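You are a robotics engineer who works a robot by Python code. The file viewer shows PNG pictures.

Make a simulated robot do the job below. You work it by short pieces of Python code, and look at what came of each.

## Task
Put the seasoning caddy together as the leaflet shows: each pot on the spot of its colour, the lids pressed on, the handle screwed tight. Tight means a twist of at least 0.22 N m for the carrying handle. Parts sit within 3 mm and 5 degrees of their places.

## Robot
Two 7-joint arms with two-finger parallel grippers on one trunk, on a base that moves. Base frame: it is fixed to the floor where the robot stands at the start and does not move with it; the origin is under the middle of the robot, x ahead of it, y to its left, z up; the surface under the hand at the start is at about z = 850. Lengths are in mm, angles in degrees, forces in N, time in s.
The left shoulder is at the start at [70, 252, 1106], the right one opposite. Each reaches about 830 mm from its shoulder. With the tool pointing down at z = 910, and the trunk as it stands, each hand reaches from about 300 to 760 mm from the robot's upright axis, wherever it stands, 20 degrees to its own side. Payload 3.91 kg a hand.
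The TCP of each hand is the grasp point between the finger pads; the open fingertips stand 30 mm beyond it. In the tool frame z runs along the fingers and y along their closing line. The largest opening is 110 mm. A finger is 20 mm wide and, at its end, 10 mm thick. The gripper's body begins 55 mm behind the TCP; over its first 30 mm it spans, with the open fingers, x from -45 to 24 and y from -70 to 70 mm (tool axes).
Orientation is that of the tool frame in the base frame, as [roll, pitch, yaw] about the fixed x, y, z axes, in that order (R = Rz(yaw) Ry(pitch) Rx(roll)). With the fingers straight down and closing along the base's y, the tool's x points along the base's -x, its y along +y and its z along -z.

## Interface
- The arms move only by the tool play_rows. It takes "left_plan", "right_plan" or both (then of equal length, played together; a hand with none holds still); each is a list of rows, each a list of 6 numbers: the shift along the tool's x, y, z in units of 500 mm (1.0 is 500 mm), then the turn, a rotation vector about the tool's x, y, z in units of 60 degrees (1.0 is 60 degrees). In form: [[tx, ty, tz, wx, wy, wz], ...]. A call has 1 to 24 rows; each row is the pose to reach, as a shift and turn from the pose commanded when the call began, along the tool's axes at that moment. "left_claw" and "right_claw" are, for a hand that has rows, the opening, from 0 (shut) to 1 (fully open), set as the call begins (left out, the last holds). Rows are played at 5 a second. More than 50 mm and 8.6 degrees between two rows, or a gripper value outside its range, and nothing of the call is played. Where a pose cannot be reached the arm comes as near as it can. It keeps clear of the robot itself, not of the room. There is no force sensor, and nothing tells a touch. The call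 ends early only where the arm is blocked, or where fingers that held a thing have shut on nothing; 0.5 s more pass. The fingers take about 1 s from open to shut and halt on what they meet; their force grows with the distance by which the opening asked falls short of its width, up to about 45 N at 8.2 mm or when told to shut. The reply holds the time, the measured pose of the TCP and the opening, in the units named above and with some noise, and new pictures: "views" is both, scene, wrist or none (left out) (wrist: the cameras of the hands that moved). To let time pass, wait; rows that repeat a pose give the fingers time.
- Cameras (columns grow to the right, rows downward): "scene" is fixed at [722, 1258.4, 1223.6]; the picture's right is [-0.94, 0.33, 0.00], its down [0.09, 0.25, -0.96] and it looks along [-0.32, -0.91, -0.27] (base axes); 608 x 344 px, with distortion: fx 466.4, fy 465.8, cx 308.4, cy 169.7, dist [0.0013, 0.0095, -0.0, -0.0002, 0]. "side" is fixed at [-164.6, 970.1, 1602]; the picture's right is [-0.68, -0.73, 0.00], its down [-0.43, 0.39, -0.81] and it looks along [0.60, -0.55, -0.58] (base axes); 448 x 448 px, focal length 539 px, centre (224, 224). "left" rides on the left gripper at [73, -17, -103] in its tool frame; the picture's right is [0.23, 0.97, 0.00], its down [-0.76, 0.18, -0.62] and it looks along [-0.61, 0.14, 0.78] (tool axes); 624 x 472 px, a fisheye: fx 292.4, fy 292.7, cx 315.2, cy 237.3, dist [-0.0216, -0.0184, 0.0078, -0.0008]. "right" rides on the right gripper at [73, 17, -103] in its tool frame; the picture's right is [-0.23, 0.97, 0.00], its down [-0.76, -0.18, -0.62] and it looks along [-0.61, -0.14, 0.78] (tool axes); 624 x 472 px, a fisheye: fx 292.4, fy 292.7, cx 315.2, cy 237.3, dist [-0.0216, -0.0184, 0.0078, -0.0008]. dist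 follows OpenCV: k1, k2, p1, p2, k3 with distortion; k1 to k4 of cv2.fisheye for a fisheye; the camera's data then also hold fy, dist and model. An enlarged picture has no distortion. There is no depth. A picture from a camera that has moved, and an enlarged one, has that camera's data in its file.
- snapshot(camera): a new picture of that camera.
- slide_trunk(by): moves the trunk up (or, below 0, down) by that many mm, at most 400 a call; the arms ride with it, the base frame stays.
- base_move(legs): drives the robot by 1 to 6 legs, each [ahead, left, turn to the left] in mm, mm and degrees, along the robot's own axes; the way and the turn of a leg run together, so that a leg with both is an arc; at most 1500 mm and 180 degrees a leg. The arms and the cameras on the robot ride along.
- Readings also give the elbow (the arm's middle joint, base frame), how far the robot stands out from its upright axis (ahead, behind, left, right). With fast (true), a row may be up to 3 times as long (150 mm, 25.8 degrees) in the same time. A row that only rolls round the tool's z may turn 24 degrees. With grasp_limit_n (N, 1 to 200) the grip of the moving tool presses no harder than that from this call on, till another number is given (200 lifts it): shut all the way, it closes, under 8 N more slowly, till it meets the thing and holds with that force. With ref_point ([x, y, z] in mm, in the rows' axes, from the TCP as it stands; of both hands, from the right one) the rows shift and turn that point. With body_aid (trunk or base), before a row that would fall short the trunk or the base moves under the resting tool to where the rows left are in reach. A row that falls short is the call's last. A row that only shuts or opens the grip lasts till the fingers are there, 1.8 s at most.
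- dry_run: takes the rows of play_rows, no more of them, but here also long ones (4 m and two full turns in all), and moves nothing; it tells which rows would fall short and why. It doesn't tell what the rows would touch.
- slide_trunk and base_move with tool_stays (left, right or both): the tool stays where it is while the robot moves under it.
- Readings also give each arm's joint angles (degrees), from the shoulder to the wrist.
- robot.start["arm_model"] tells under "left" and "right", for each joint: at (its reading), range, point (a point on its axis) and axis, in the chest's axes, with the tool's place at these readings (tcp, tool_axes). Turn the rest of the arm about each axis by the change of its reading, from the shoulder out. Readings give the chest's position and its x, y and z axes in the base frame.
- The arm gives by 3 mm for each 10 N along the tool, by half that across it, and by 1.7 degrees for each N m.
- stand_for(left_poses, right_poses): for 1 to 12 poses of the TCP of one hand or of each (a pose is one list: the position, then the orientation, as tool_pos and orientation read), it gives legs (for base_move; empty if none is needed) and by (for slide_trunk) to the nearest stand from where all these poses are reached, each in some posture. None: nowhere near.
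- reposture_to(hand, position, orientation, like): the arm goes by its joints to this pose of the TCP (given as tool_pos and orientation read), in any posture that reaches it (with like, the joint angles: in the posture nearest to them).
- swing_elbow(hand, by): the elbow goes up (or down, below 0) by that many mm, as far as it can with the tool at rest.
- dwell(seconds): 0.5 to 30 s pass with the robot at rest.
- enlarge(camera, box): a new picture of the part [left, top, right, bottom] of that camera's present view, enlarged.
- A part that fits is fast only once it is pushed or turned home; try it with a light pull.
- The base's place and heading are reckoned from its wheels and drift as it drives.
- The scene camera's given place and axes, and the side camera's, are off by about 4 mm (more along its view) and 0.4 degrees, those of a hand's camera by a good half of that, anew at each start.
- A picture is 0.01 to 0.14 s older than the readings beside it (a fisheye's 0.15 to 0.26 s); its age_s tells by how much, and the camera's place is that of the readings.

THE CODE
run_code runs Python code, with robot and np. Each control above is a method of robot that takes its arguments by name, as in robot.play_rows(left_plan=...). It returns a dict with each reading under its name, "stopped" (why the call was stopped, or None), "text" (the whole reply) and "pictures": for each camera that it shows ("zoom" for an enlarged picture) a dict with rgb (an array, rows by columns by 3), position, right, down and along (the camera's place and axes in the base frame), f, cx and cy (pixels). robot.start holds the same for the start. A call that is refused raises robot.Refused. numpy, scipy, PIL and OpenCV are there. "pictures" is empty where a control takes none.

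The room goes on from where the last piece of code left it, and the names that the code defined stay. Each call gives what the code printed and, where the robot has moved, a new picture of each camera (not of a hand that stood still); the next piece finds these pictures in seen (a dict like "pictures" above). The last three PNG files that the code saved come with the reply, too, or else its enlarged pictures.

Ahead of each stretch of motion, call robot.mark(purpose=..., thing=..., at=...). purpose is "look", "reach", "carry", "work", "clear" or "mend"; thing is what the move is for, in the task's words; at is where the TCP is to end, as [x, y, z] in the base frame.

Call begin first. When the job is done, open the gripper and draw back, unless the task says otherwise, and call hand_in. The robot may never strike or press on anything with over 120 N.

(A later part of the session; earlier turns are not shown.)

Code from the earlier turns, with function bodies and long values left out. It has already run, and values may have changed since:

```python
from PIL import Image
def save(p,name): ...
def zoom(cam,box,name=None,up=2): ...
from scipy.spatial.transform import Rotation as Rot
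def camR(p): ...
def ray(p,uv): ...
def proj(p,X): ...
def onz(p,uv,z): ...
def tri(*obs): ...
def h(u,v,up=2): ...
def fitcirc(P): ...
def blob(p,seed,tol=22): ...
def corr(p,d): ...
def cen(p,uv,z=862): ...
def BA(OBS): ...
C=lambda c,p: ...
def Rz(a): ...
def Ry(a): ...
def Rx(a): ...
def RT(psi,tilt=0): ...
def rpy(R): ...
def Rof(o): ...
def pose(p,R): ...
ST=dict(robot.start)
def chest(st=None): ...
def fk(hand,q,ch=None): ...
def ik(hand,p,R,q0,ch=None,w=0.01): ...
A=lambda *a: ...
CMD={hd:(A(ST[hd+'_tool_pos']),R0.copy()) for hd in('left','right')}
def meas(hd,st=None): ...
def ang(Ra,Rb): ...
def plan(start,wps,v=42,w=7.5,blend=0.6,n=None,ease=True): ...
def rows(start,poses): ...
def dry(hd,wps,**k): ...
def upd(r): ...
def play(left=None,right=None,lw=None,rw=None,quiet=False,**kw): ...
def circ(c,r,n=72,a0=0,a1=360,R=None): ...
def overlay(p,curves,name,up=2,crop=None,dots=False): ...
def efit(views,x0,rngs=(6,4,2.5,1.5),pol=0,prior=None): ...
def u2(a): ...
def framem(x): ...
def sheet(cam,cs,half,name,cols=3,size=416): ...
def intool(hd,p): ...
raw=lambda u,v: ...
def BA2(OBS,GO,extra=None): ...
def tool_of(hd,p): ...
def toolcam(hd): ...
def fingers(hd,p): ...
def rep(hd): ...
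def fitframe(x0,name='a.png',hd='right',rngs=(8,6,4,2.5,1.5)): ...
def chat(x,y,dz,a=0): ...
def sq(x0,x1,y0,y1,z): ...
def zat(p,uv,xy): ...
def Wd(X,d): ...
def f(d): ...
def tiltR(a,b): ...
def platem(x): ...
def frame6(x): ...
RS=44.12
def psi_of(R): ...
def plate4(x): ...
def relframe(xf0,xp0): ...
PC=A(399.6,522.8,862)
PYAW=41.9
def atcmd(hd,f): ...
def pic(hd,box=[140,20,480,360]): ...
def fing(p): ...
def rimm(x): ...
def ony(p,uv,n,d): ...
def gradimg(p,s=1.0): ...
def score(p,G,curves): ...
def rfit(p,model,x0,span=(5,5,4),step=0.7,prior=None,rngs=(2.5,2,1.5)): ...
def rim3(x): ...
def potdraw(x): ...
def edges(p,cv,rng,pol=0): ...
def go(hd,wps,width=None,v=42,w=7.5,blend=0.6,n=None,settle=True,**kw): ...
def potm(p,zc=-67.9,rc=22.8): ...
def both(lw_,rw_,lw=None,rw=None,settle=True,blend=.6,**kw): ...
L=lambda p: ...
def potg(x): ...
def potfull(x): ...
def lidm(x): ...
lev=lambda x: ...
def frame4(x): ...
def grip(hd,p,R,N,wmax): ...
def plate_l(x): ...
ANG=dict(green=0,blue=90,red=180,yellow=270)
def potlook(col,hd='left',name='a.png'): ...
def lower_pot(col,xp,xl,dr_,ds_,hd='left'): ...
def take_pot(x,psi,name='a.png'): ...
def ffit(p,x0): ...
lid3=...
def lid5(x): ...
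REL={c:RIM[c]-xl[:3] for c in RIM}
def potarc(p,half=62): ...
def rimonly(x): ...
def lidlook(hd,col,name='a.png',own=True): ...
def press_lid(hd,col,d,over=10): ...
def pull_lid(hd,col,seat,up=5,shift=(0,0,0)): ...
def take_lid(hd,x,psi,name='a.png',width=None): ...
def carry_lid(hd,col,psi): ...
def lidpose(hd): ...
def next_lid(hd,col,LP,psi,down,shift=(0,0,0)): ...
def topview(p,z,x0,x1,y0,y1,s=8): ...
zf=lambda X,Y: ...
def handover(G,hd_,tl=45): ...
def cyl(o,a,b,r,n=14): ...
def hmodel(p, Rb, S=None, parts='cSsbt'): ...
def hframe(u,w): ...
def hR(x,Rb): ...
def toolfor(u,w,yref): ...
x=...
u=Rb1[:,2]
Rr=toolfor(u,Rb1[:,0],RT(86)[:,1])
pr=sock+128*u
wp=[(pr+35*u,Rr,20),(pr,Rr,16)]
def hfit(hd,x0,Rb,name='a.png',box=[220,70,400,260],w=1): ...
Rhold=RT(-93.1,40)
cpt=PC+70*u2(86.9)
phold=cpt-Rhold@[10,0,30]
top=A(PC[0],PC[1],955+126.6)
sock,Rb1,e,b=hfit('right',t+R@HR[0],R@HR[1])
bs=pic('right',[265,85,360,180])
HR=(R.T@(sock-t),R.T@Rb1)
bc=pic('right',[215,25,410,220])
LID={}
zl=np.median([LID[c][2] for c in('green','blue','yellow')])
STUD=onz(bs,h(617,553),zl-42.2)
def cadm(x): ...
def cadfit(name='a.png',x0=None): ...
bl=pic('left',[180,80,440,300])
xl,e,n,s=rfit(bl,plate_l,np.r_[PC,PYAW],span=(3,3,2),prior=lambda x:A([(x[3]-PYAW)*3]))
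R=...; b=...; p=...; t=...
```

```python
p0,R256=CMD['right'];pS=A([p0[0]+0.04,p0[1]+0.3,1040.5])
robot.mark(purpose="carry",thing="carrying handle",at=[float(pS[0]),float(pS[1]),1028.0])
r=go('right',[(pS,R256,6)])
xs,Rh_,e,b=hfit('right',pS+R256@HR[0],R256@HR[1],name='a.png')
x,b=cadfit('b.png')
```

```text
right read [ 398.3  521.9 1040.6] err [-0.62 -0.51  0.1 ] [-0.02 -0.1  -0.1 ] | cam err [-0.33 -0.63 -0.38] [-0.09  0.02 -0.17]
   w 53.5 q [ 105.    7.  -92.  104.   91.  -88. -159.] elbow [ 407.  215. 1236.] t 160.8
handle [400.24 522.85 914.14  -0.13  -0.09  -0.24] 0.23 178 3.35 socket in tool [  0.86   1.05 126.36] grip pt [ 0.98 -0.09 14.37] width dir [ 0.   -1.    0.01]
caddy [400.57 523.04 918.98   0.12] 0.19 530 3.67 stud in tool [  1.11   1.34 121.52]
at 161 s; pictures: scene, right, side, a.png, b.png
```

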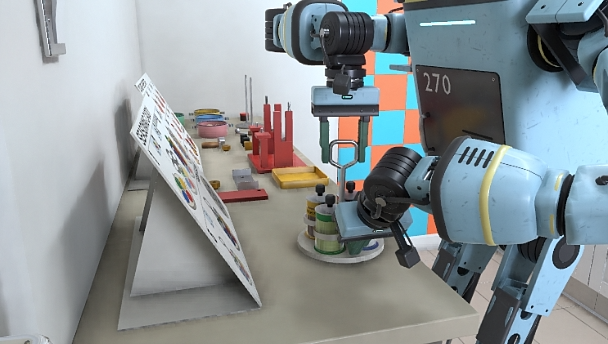

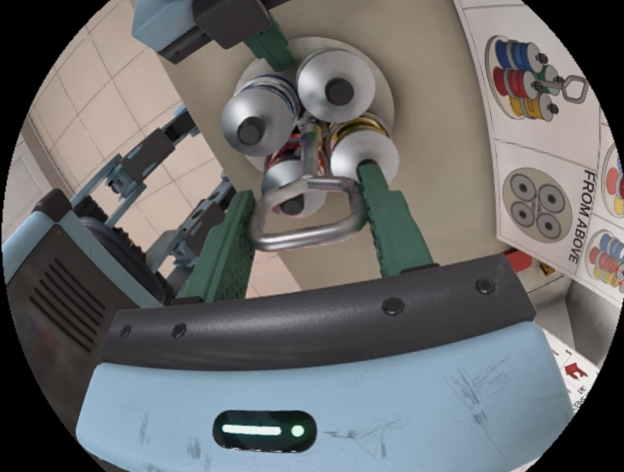

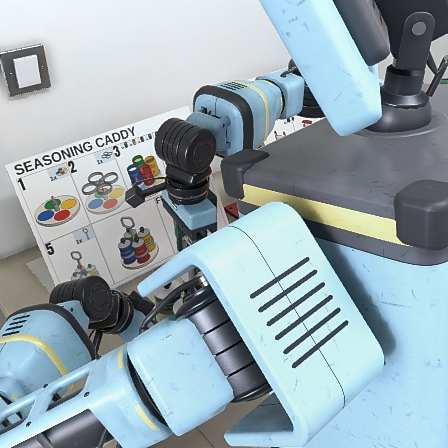

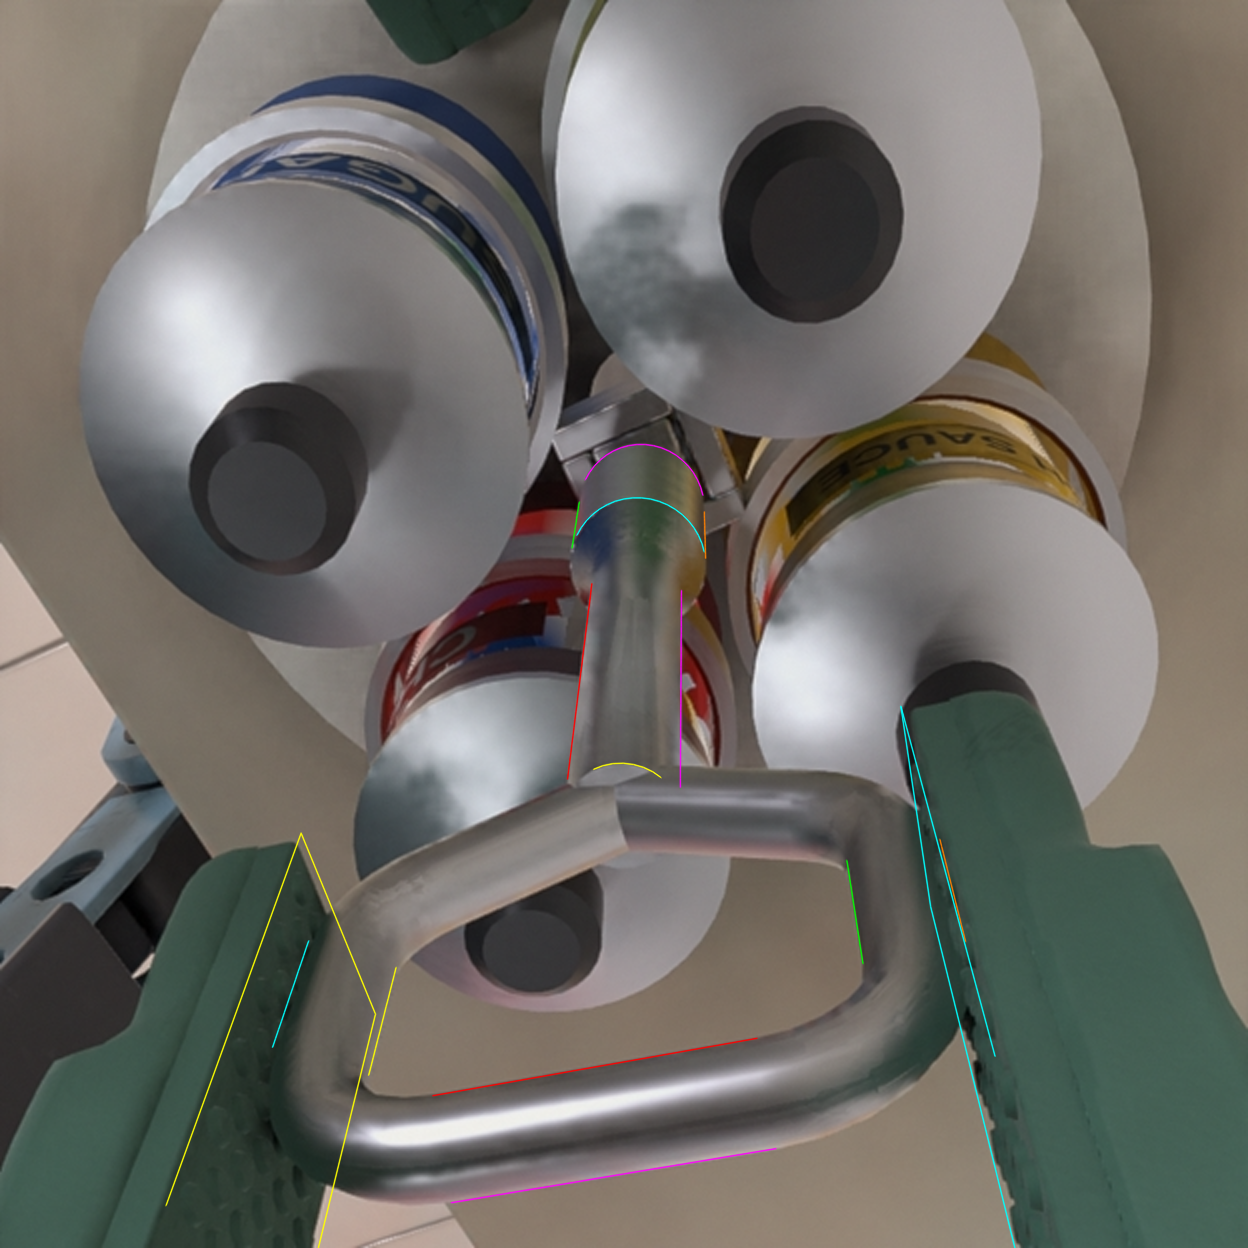

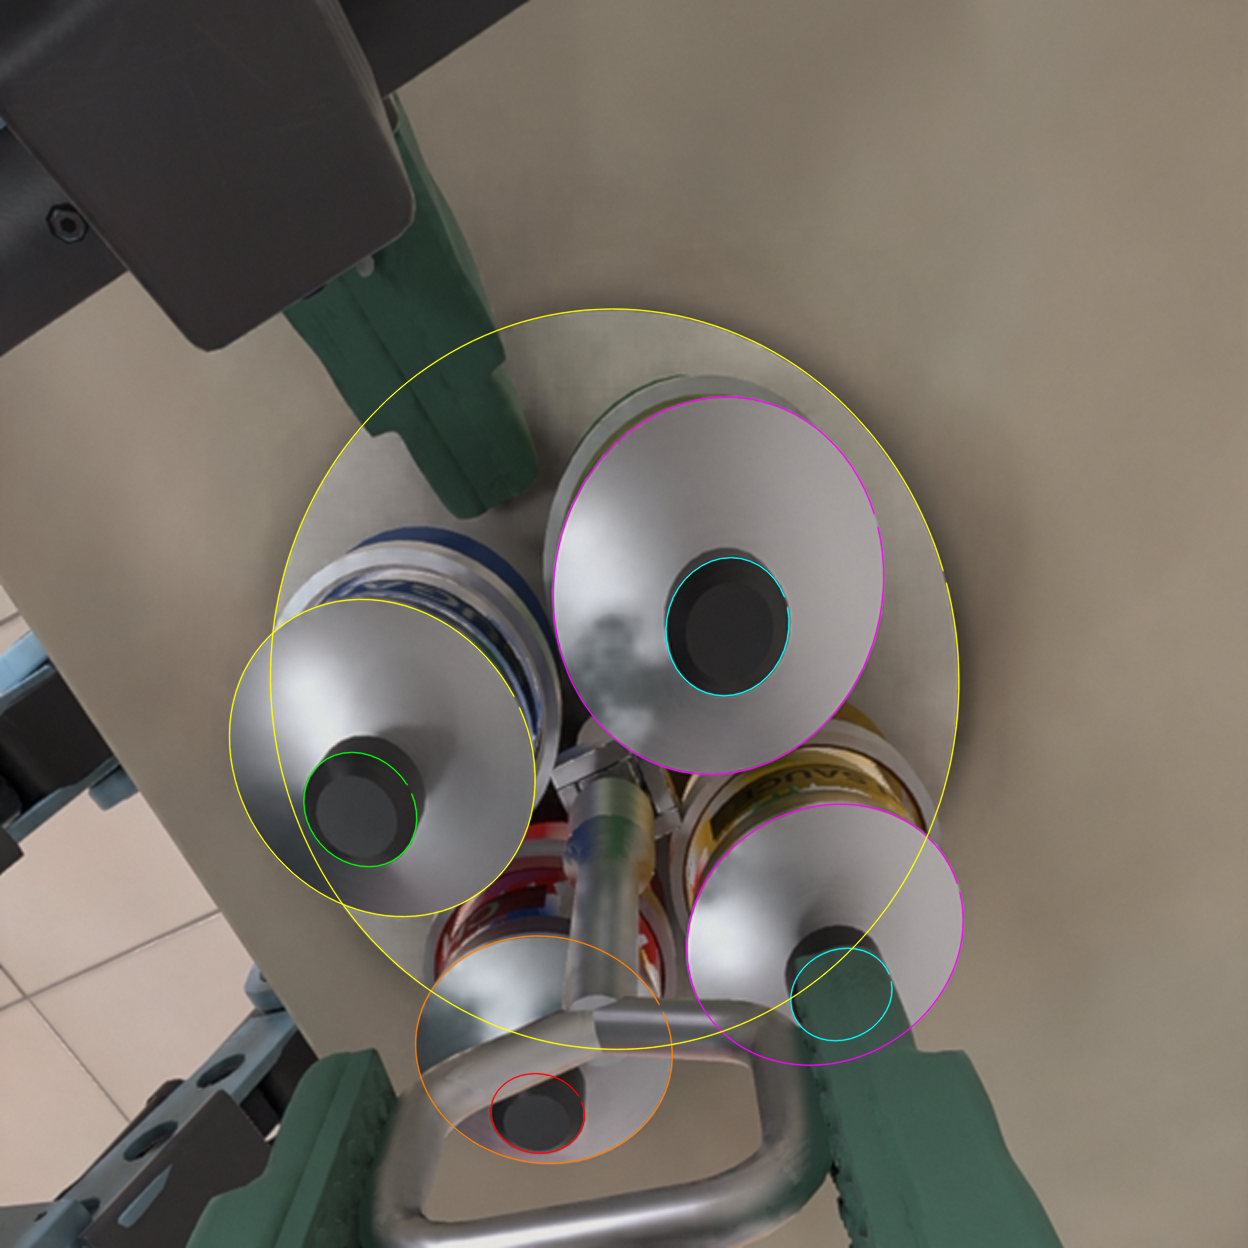

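```python
pS=A([pS[0]+0.15,pS[1]+0.1,1031.0])
r=go('right',[(pS,R256,6)])
xs,Rh_,e,b=hfit('right',pS+R256@HR[0],R256@HR[1],name='a.png')
x,b=cadfit('b.png')
```

```text
right read [ 399.4  522.4 1031.5] err [ 0.33 -0.11  0.5 ] [ 0.12  0.49 -0.1 ] | cam err [0.85 0.51 1.2 ] [ 0.13  0.57 -0.41]
   w 53.5 q [ 104.    7.  -92.  104.   90.  -88. -159.] elbow [ 408.  214. 1232.] t 161.9
handle [399.96 524.43 905.16   0.32   0.15  -0.36] 0.23 143 3.06 socket in tool [  2.1    1.58 125.83] grip pt [ 1.56 -0.05 13.84] width dir [ 0.   -1.    0.01]
caddy [398.72 522.98 918.1   -0.46] 0.19 518 3.63 stud in tool [  0.39   0.61 112.9 ]
at 162 s; pictures: scene, right, side, a.png, b.png
```

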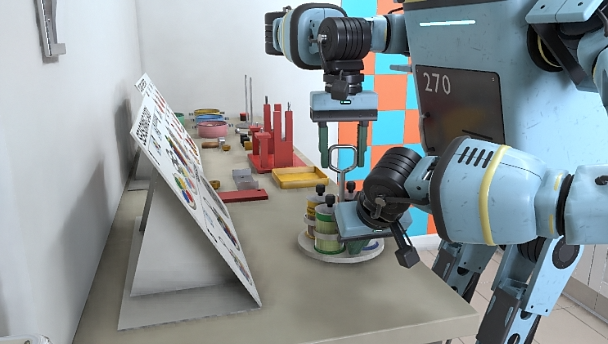

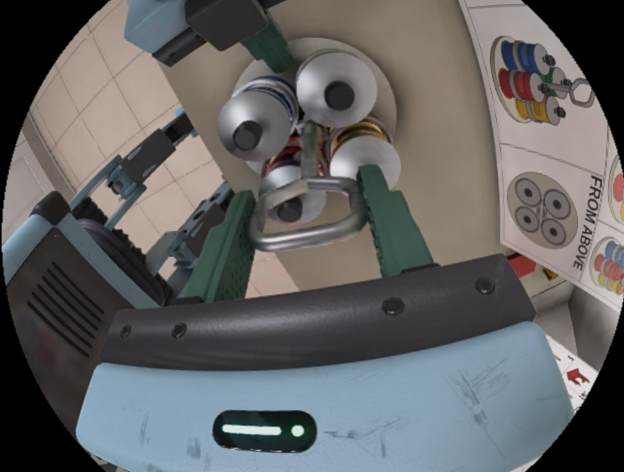

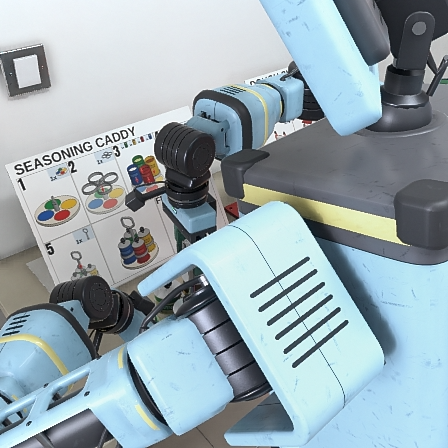

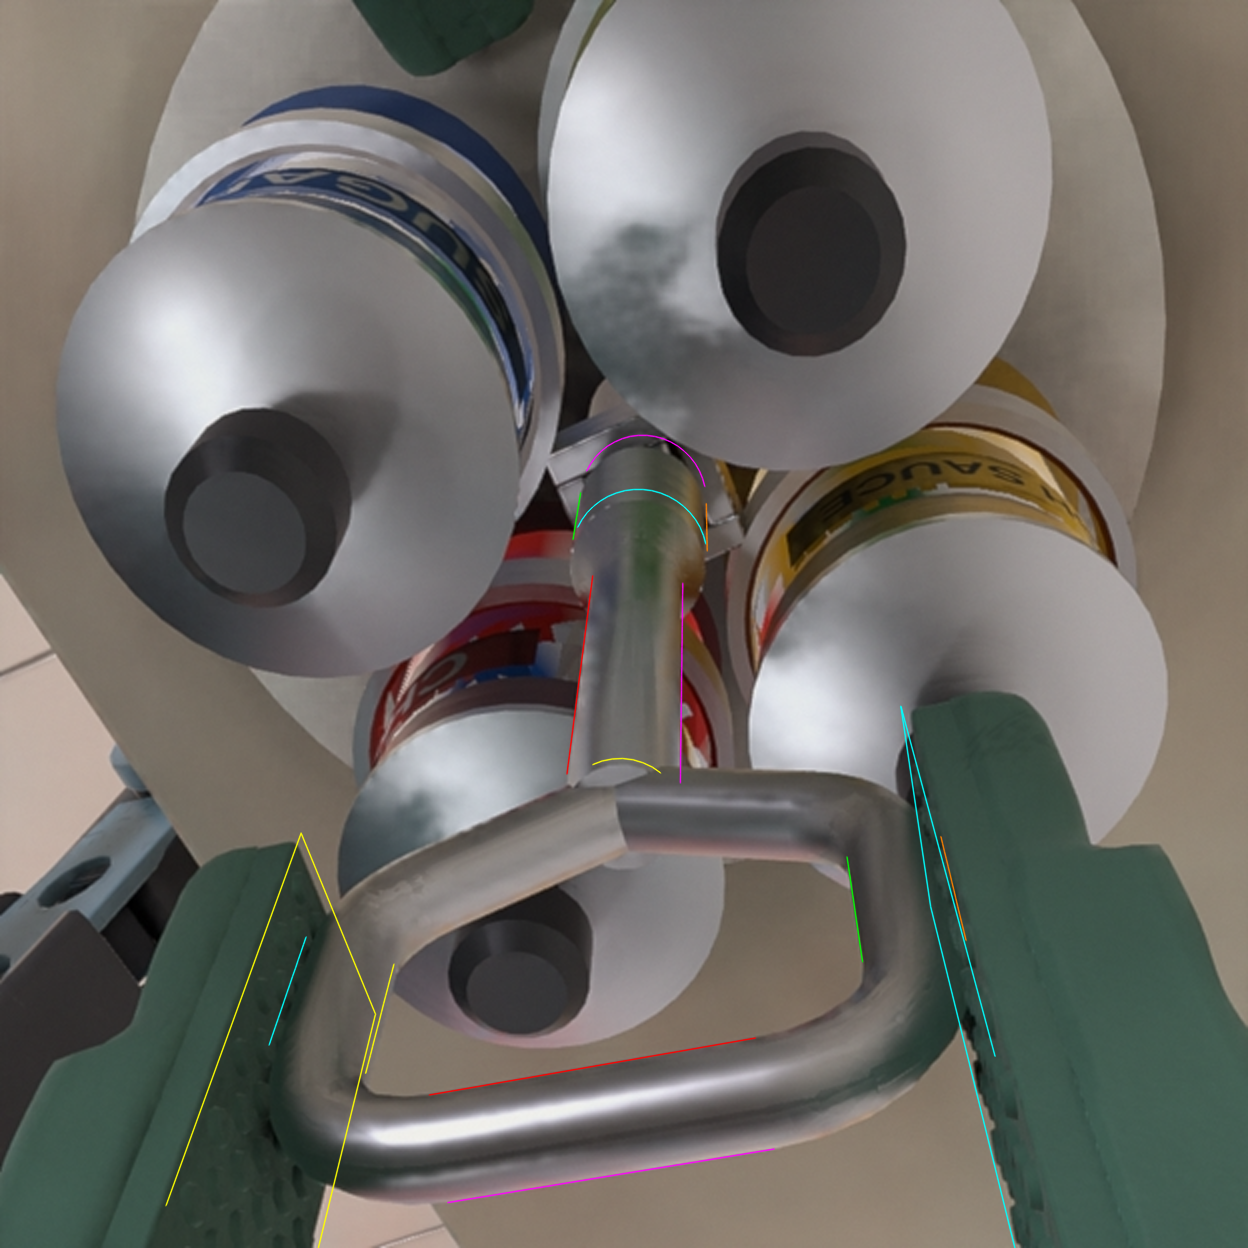

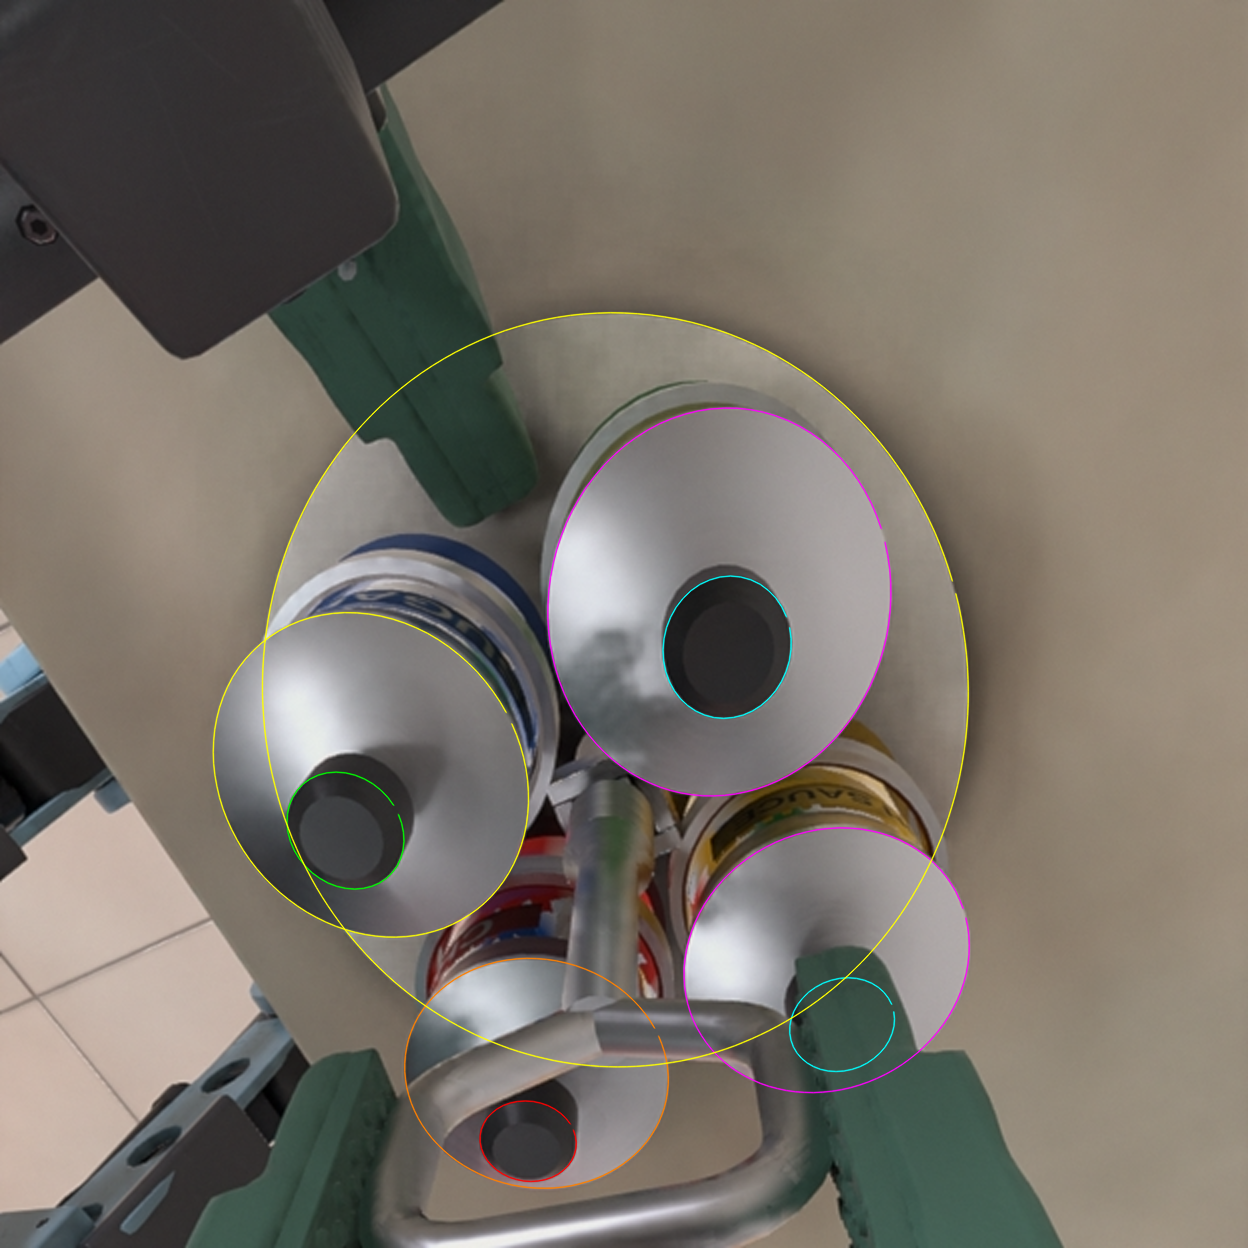

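```python
AX=A([400.0,522.9,0])
def sp(psi,z): 
    R=RT(psi);p=AX-R@A([0.75,0.5,0]);p[2]=z;return (p,R)
dry('right',[sp(ps,1027) for ps in (200,140,90)])
def turn(psi0,psi1,z0,z1,step=15,settle=2,zfast=False,**kw):
    n=max(1,int(np.ceil(abs(psi1-psi0)/step)))
    if n>=4:
        wts=np.r_[0.5,np.ones(n-1),0.5];s=np.cumsum(wts)/wts.sum()
    else: s=np.arange(1,n+1)/n
    ps=[sp(psi0+(psi1-psi0)*a,z0+(z1-z0)*(min(1,a*3) if zfast else a)) for a in s]
    return ps+[ps[-1]]*settle
ps=turn(256,166,1031,1028.3,zfast=True)
print(robot.dry_run(right_plan=rows(CMD['right'],ps))['text'])
robot.mark(purpose="work",thing="carrying handle",at=[float(a) for a in ps[-1][0]])
try:
    r=play(right=ps)
except robot.Refused as e:
    print('REFUSED',e)
x,b=cadfit('b.png')
```

```text
24 every row is in reach
every row is in reach
right read [ 398.6  522.8 1032.1] err [-0.79 -0.77  3.8 ] [ 0.53 -0.34  0.2 ] | cam err [ 0.71 -1.99  3.57] [ 0.57 -0.32  0.03]
   w 53.6 q [104.   7. -92. 104.  89. -88. -69.] elbow [ 406.  212. 1233.] t 163.8
caddy [400.01 523.83 915.89  -0.6 ] 0.17 510 3.56 stud in tool [  0.17   0.81 112.41]
at 164 s; pictures: scene, right, side, b.png
```

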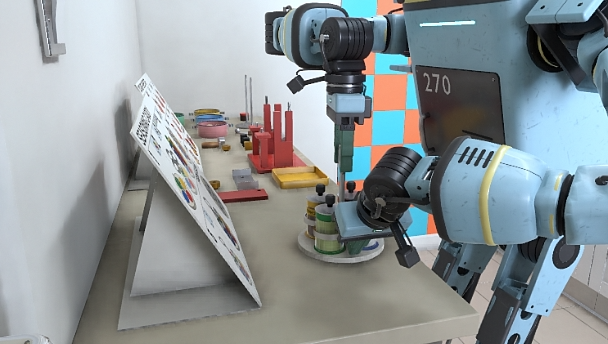

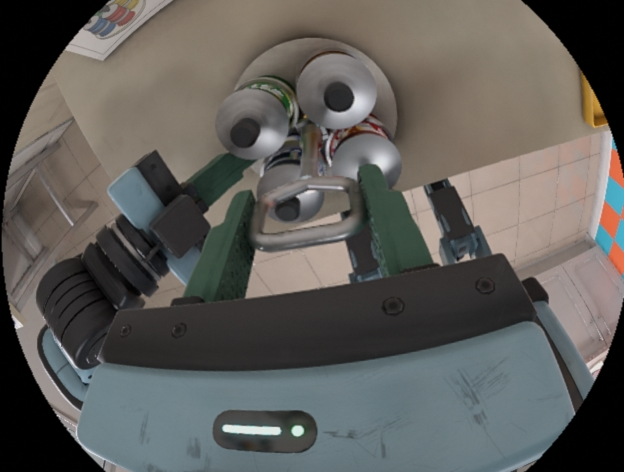

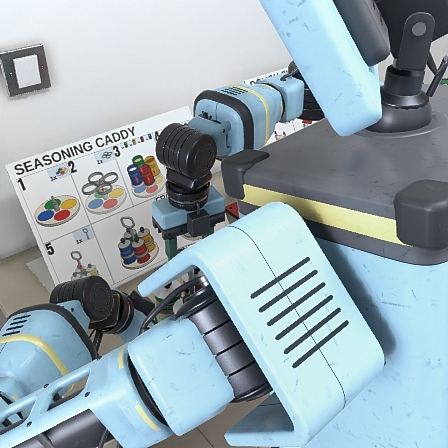

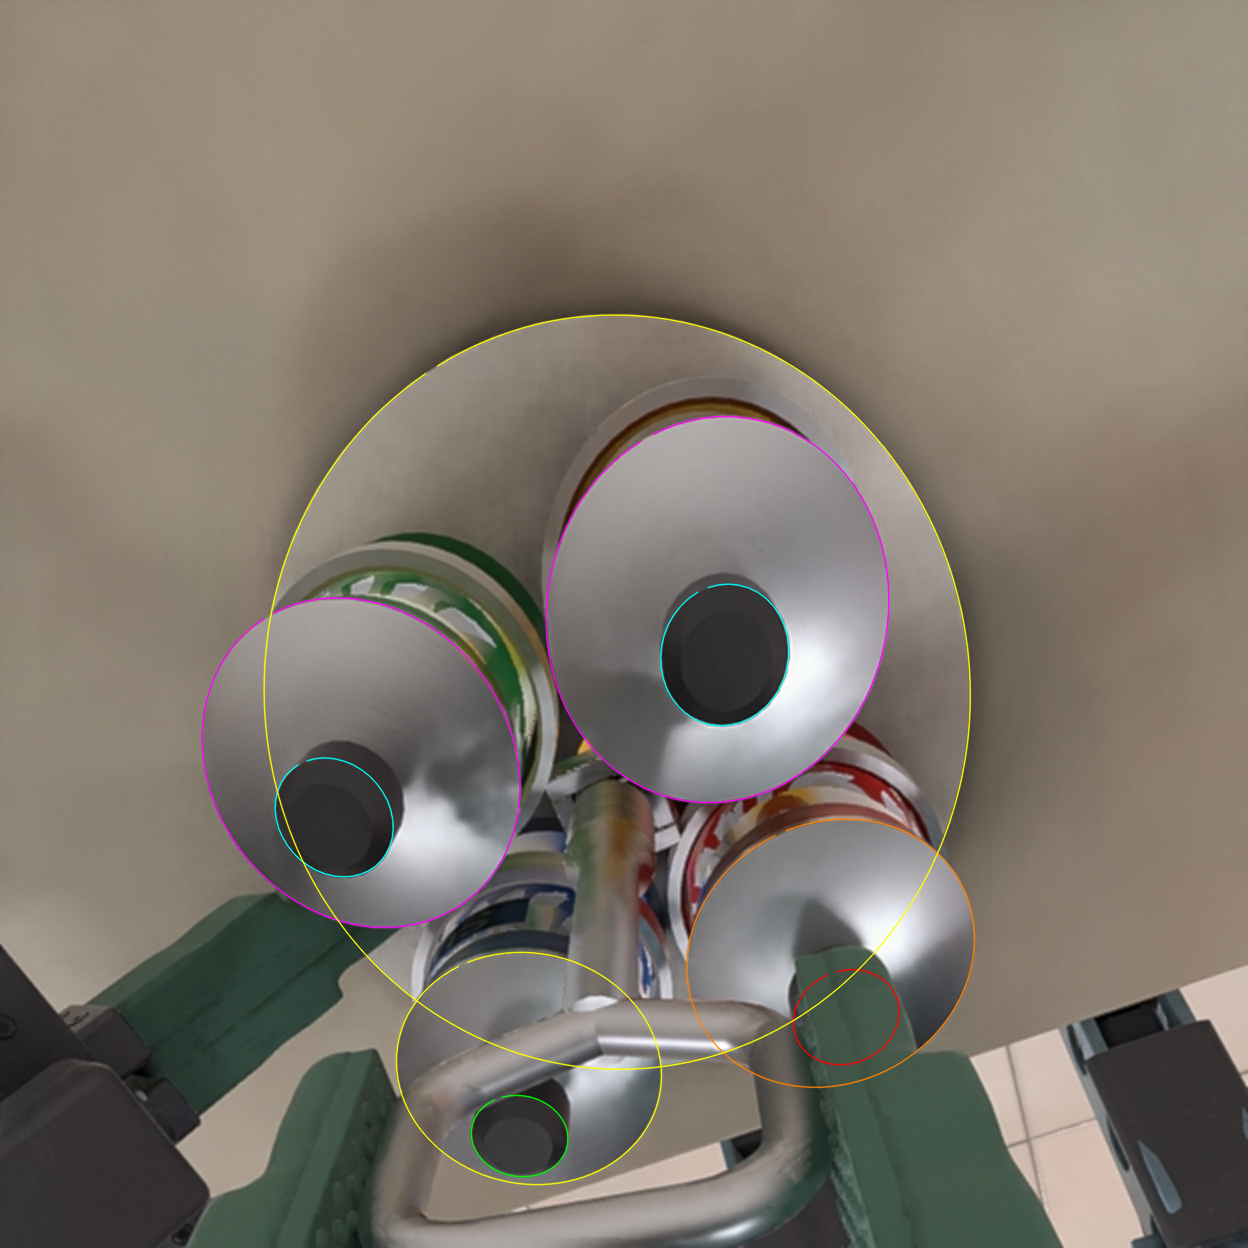

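```python
s=robot.snapshot(camera='left')['pictures']['left'];Image.fromarray(s['rgb']).resize((1248,944),Image.LANCZOS).save('a.png')
xs,Rh_,e,b=hfit('right',CMD['right'][0]+CMD['right'][1]@HR[0],CMD['right'][1]@HR[1],name='b.png')
```

```text
handle [400.14 523.73 901.65   0.57  -0.08  -0.06] 0.21 177 3.51 socket in tool [  0.27   1.03 126.65] grip pt [ 0.77 -0.08 14.66] width dir [ 0.   -1.    0.01]
at 164 s; pictures: a.png, b.png
```

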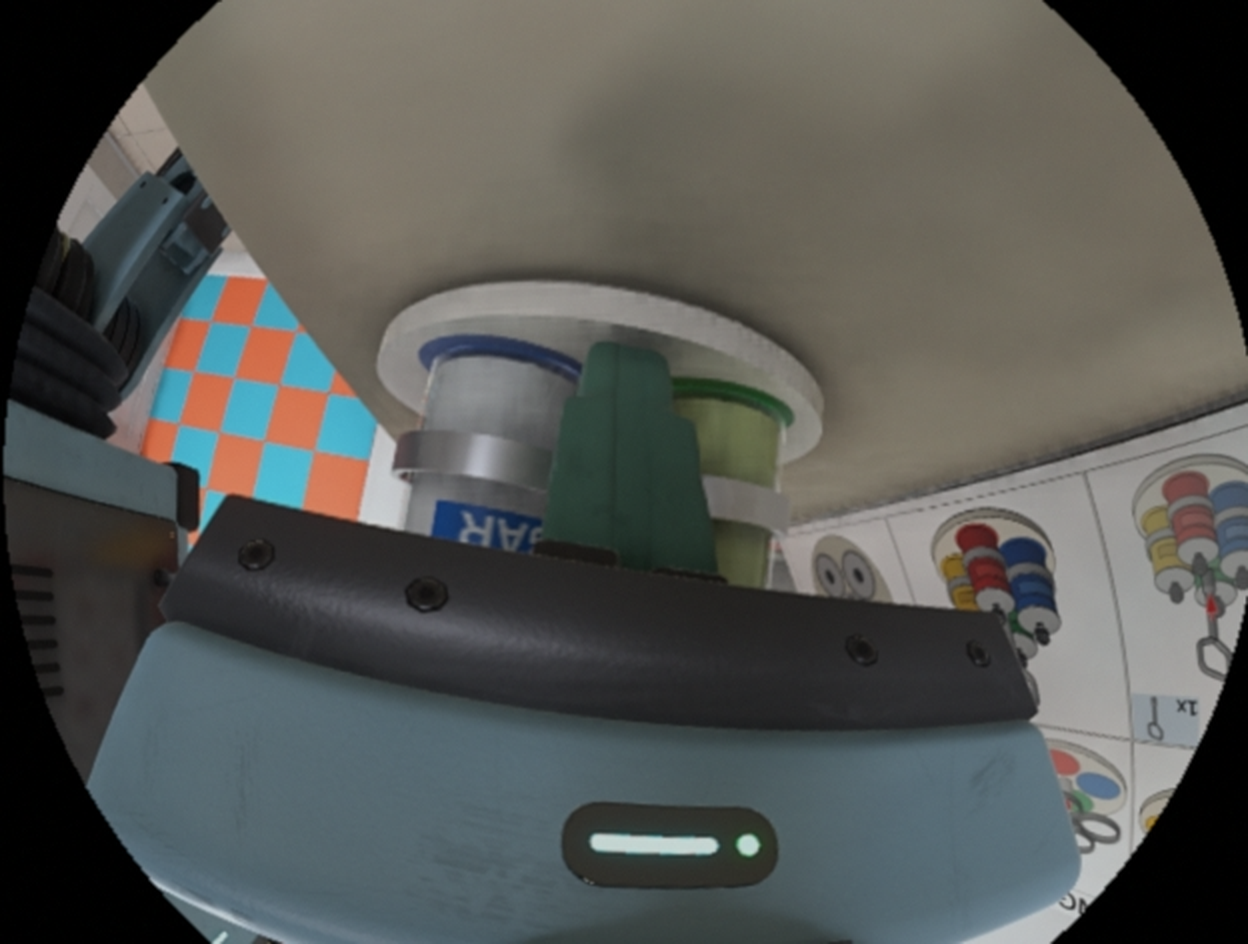

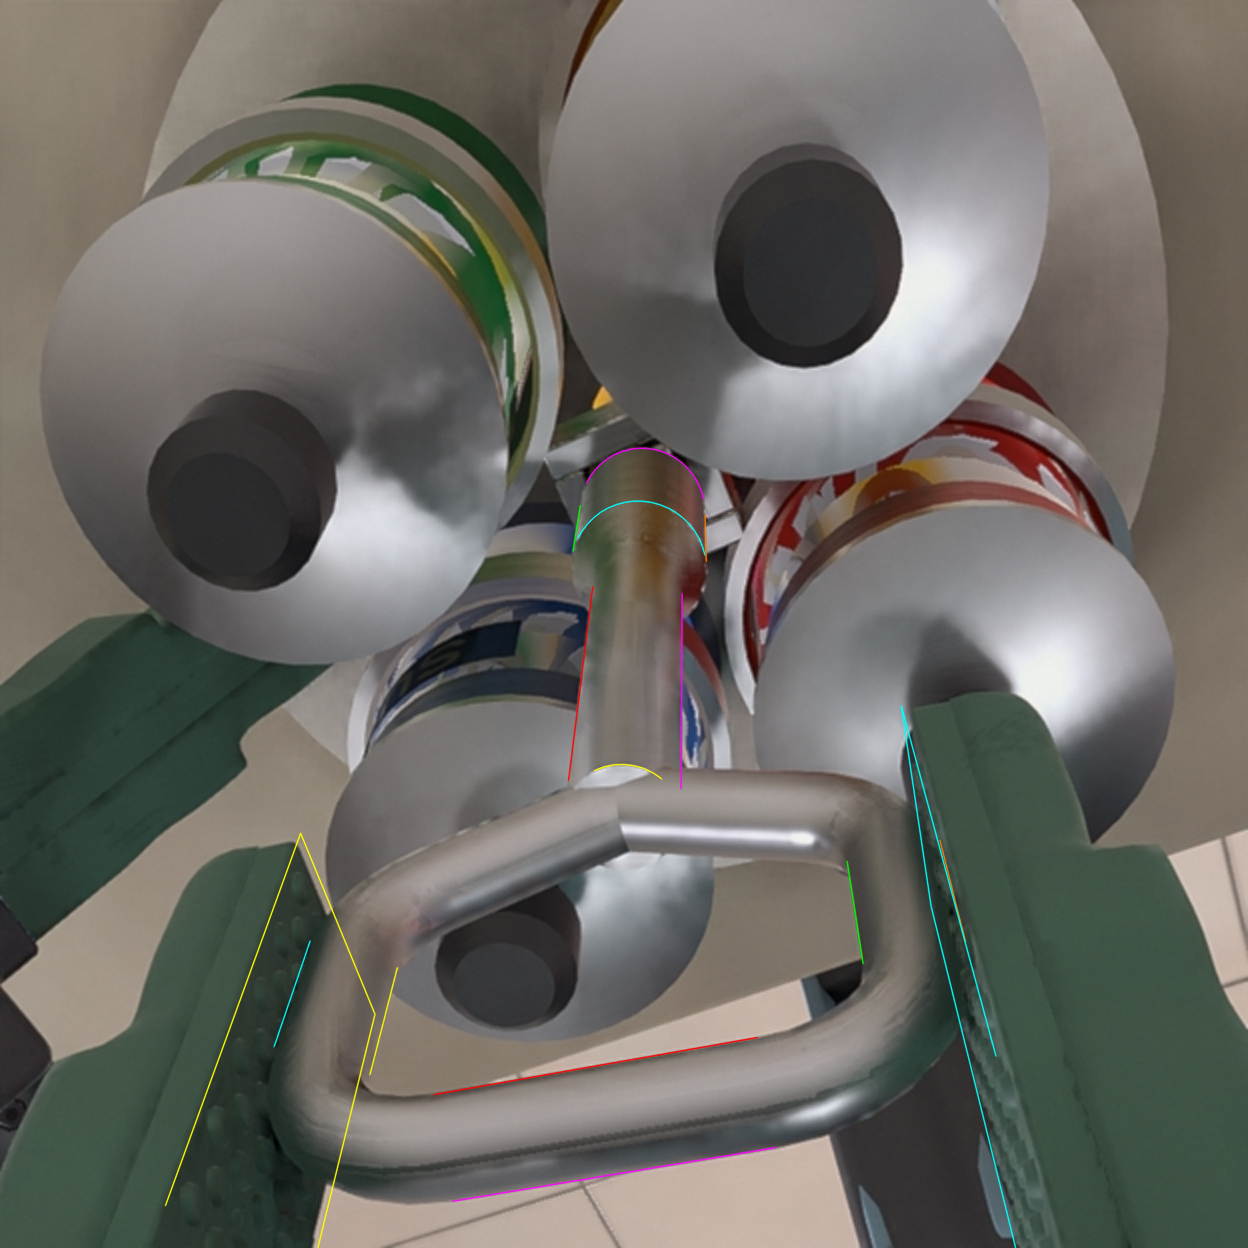

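```python
ps=turn(166,76,1028.3,1028.0)
robot.mark(purpose="work",thing="carrying handle",at=[float(a) for a in ps[-1][0]])
r=play(right=ps)
x,b=cadfit('b.png',np.r_[STUD-[0,0,3],0])
```

```text
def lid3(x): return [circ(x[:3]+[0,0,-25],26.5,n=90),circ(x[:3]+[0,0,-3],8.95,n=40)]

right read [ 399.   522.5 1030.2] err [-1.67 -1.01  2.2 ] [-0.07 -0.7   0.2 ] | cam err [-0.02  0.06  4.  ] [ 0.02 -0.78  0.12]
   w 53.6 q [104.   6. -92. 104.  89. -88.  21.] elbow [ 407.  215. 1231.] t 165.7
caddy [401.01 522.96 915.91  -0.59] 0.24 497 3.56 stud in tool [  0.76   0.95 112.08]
at 166 s; pictures: scene, right, side, b.png
```

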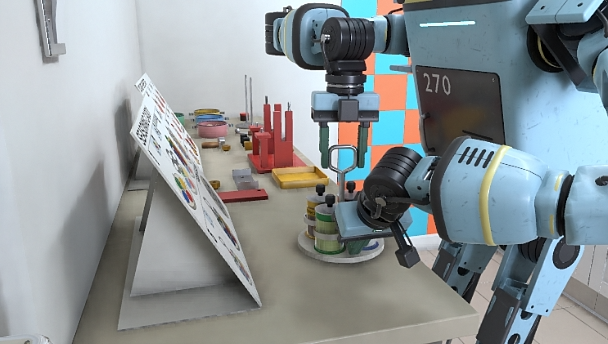

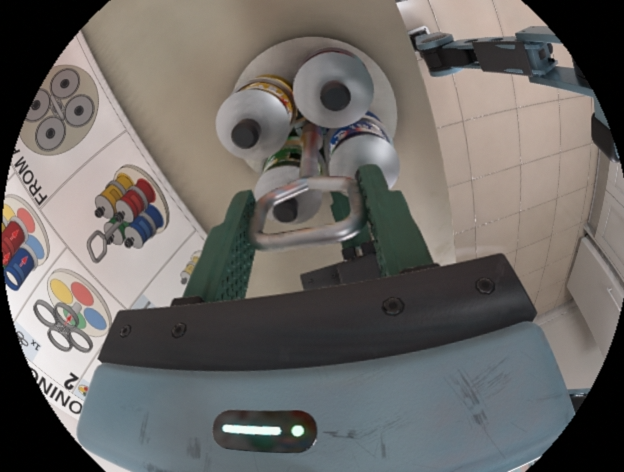

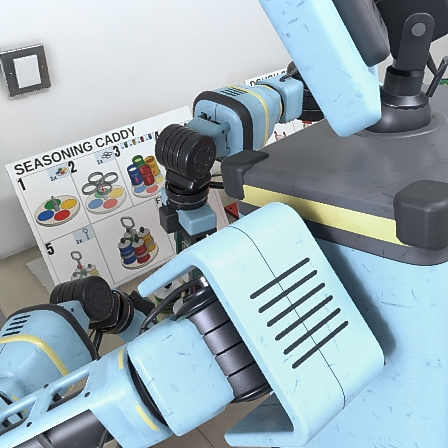

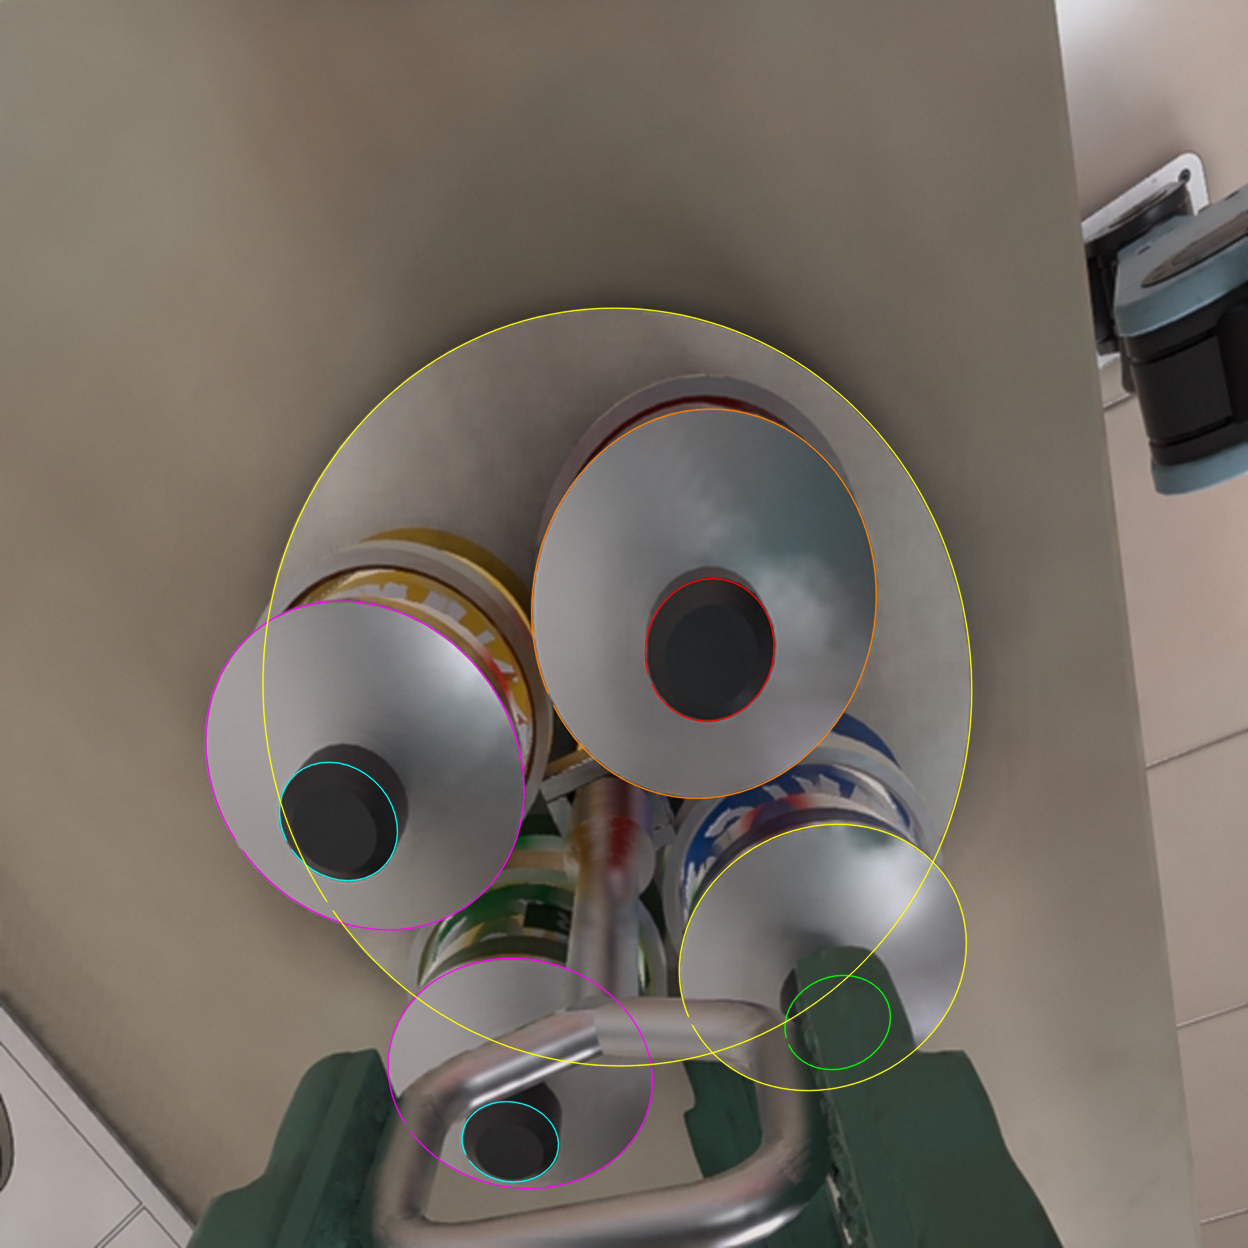

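```python
def lag(n=0):
    cR=CMD['right'][1];v=[np.degrees(Rot.from_matrix(meas('right')[1]@cR.T).as_rotvec())[2]]
    for i in range(n): v.append(np.degrees(Rot.from_matrix(toolcam('right')[1]@cR.T).as_rotvec())[2])
    return float(np.mean(v))
robot.mark(purpose="work",thing="carrying handle",at=[float(a) for a in sp(-68,1027.6)[0]])
PSI=76;Z=1028.0
for nxt in (16,-1,-18,-35,-52,-68):
    z1=Z-(PSI-nxt)/360*1.25
    r=play(right=turn(PSI,nxt,Z,z1,step=17,settle=1),quiet=True);PSI=nxt;Z=z1
    lg=lag();print(nxt,'lag',round(lg,2),'z',ST['right_tool_pos'],'w',ST['right_width'],'j7',ST['right_joint angles'][6],'left',ST['left_tool_pos'],ST['clock'])
    if r['stopped'] or lg>0.6: break
print('lag',lag(4))
x,b=cadfit('b.png',np.r_[STUD-[0,0,3],0])
```

```text
16 lag 0.2 z [399.3, 522.5, 1030.7] w 53.6 j7 81.1 left [403.5, 602.8, 891.6] 167.1
-1 lag 0.4 z [399.5, 522.4, 1030.6] w 53.6 j7 97.7 left [403.5, 602.7, 891.6] 167.6
-18 lag 0.2 z [399.5, 522.1, 1030.6] w 53.6 j7 114.7 left [403.5, 602.7, 891.6] 168.2
-35 lag 0.3 z [399.5, 522.0, 1030.5] w 53.6 j7 131.5 left [403.6, 602.7, 891.6] 168.8
-52 lag 0.3 z [400.2, 522.1, 1030.5] w 53.6 j7 148.2 left [403.6, 602.7, 891.6] 169.4
-68 lag 0.0 z [400.1, 521.9, 1030.4] w 53.6 j7 164.3 left [403.6, 602.7, 891.6] 170.0
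lag 0.05777253607796845
caddy [400.86 523.83 915.83   0.  ] 0.29 250 2.28 stud in tool [  1.39   3.03 111.64]
at 170 s; pictures: scene, right, side, b.png
```

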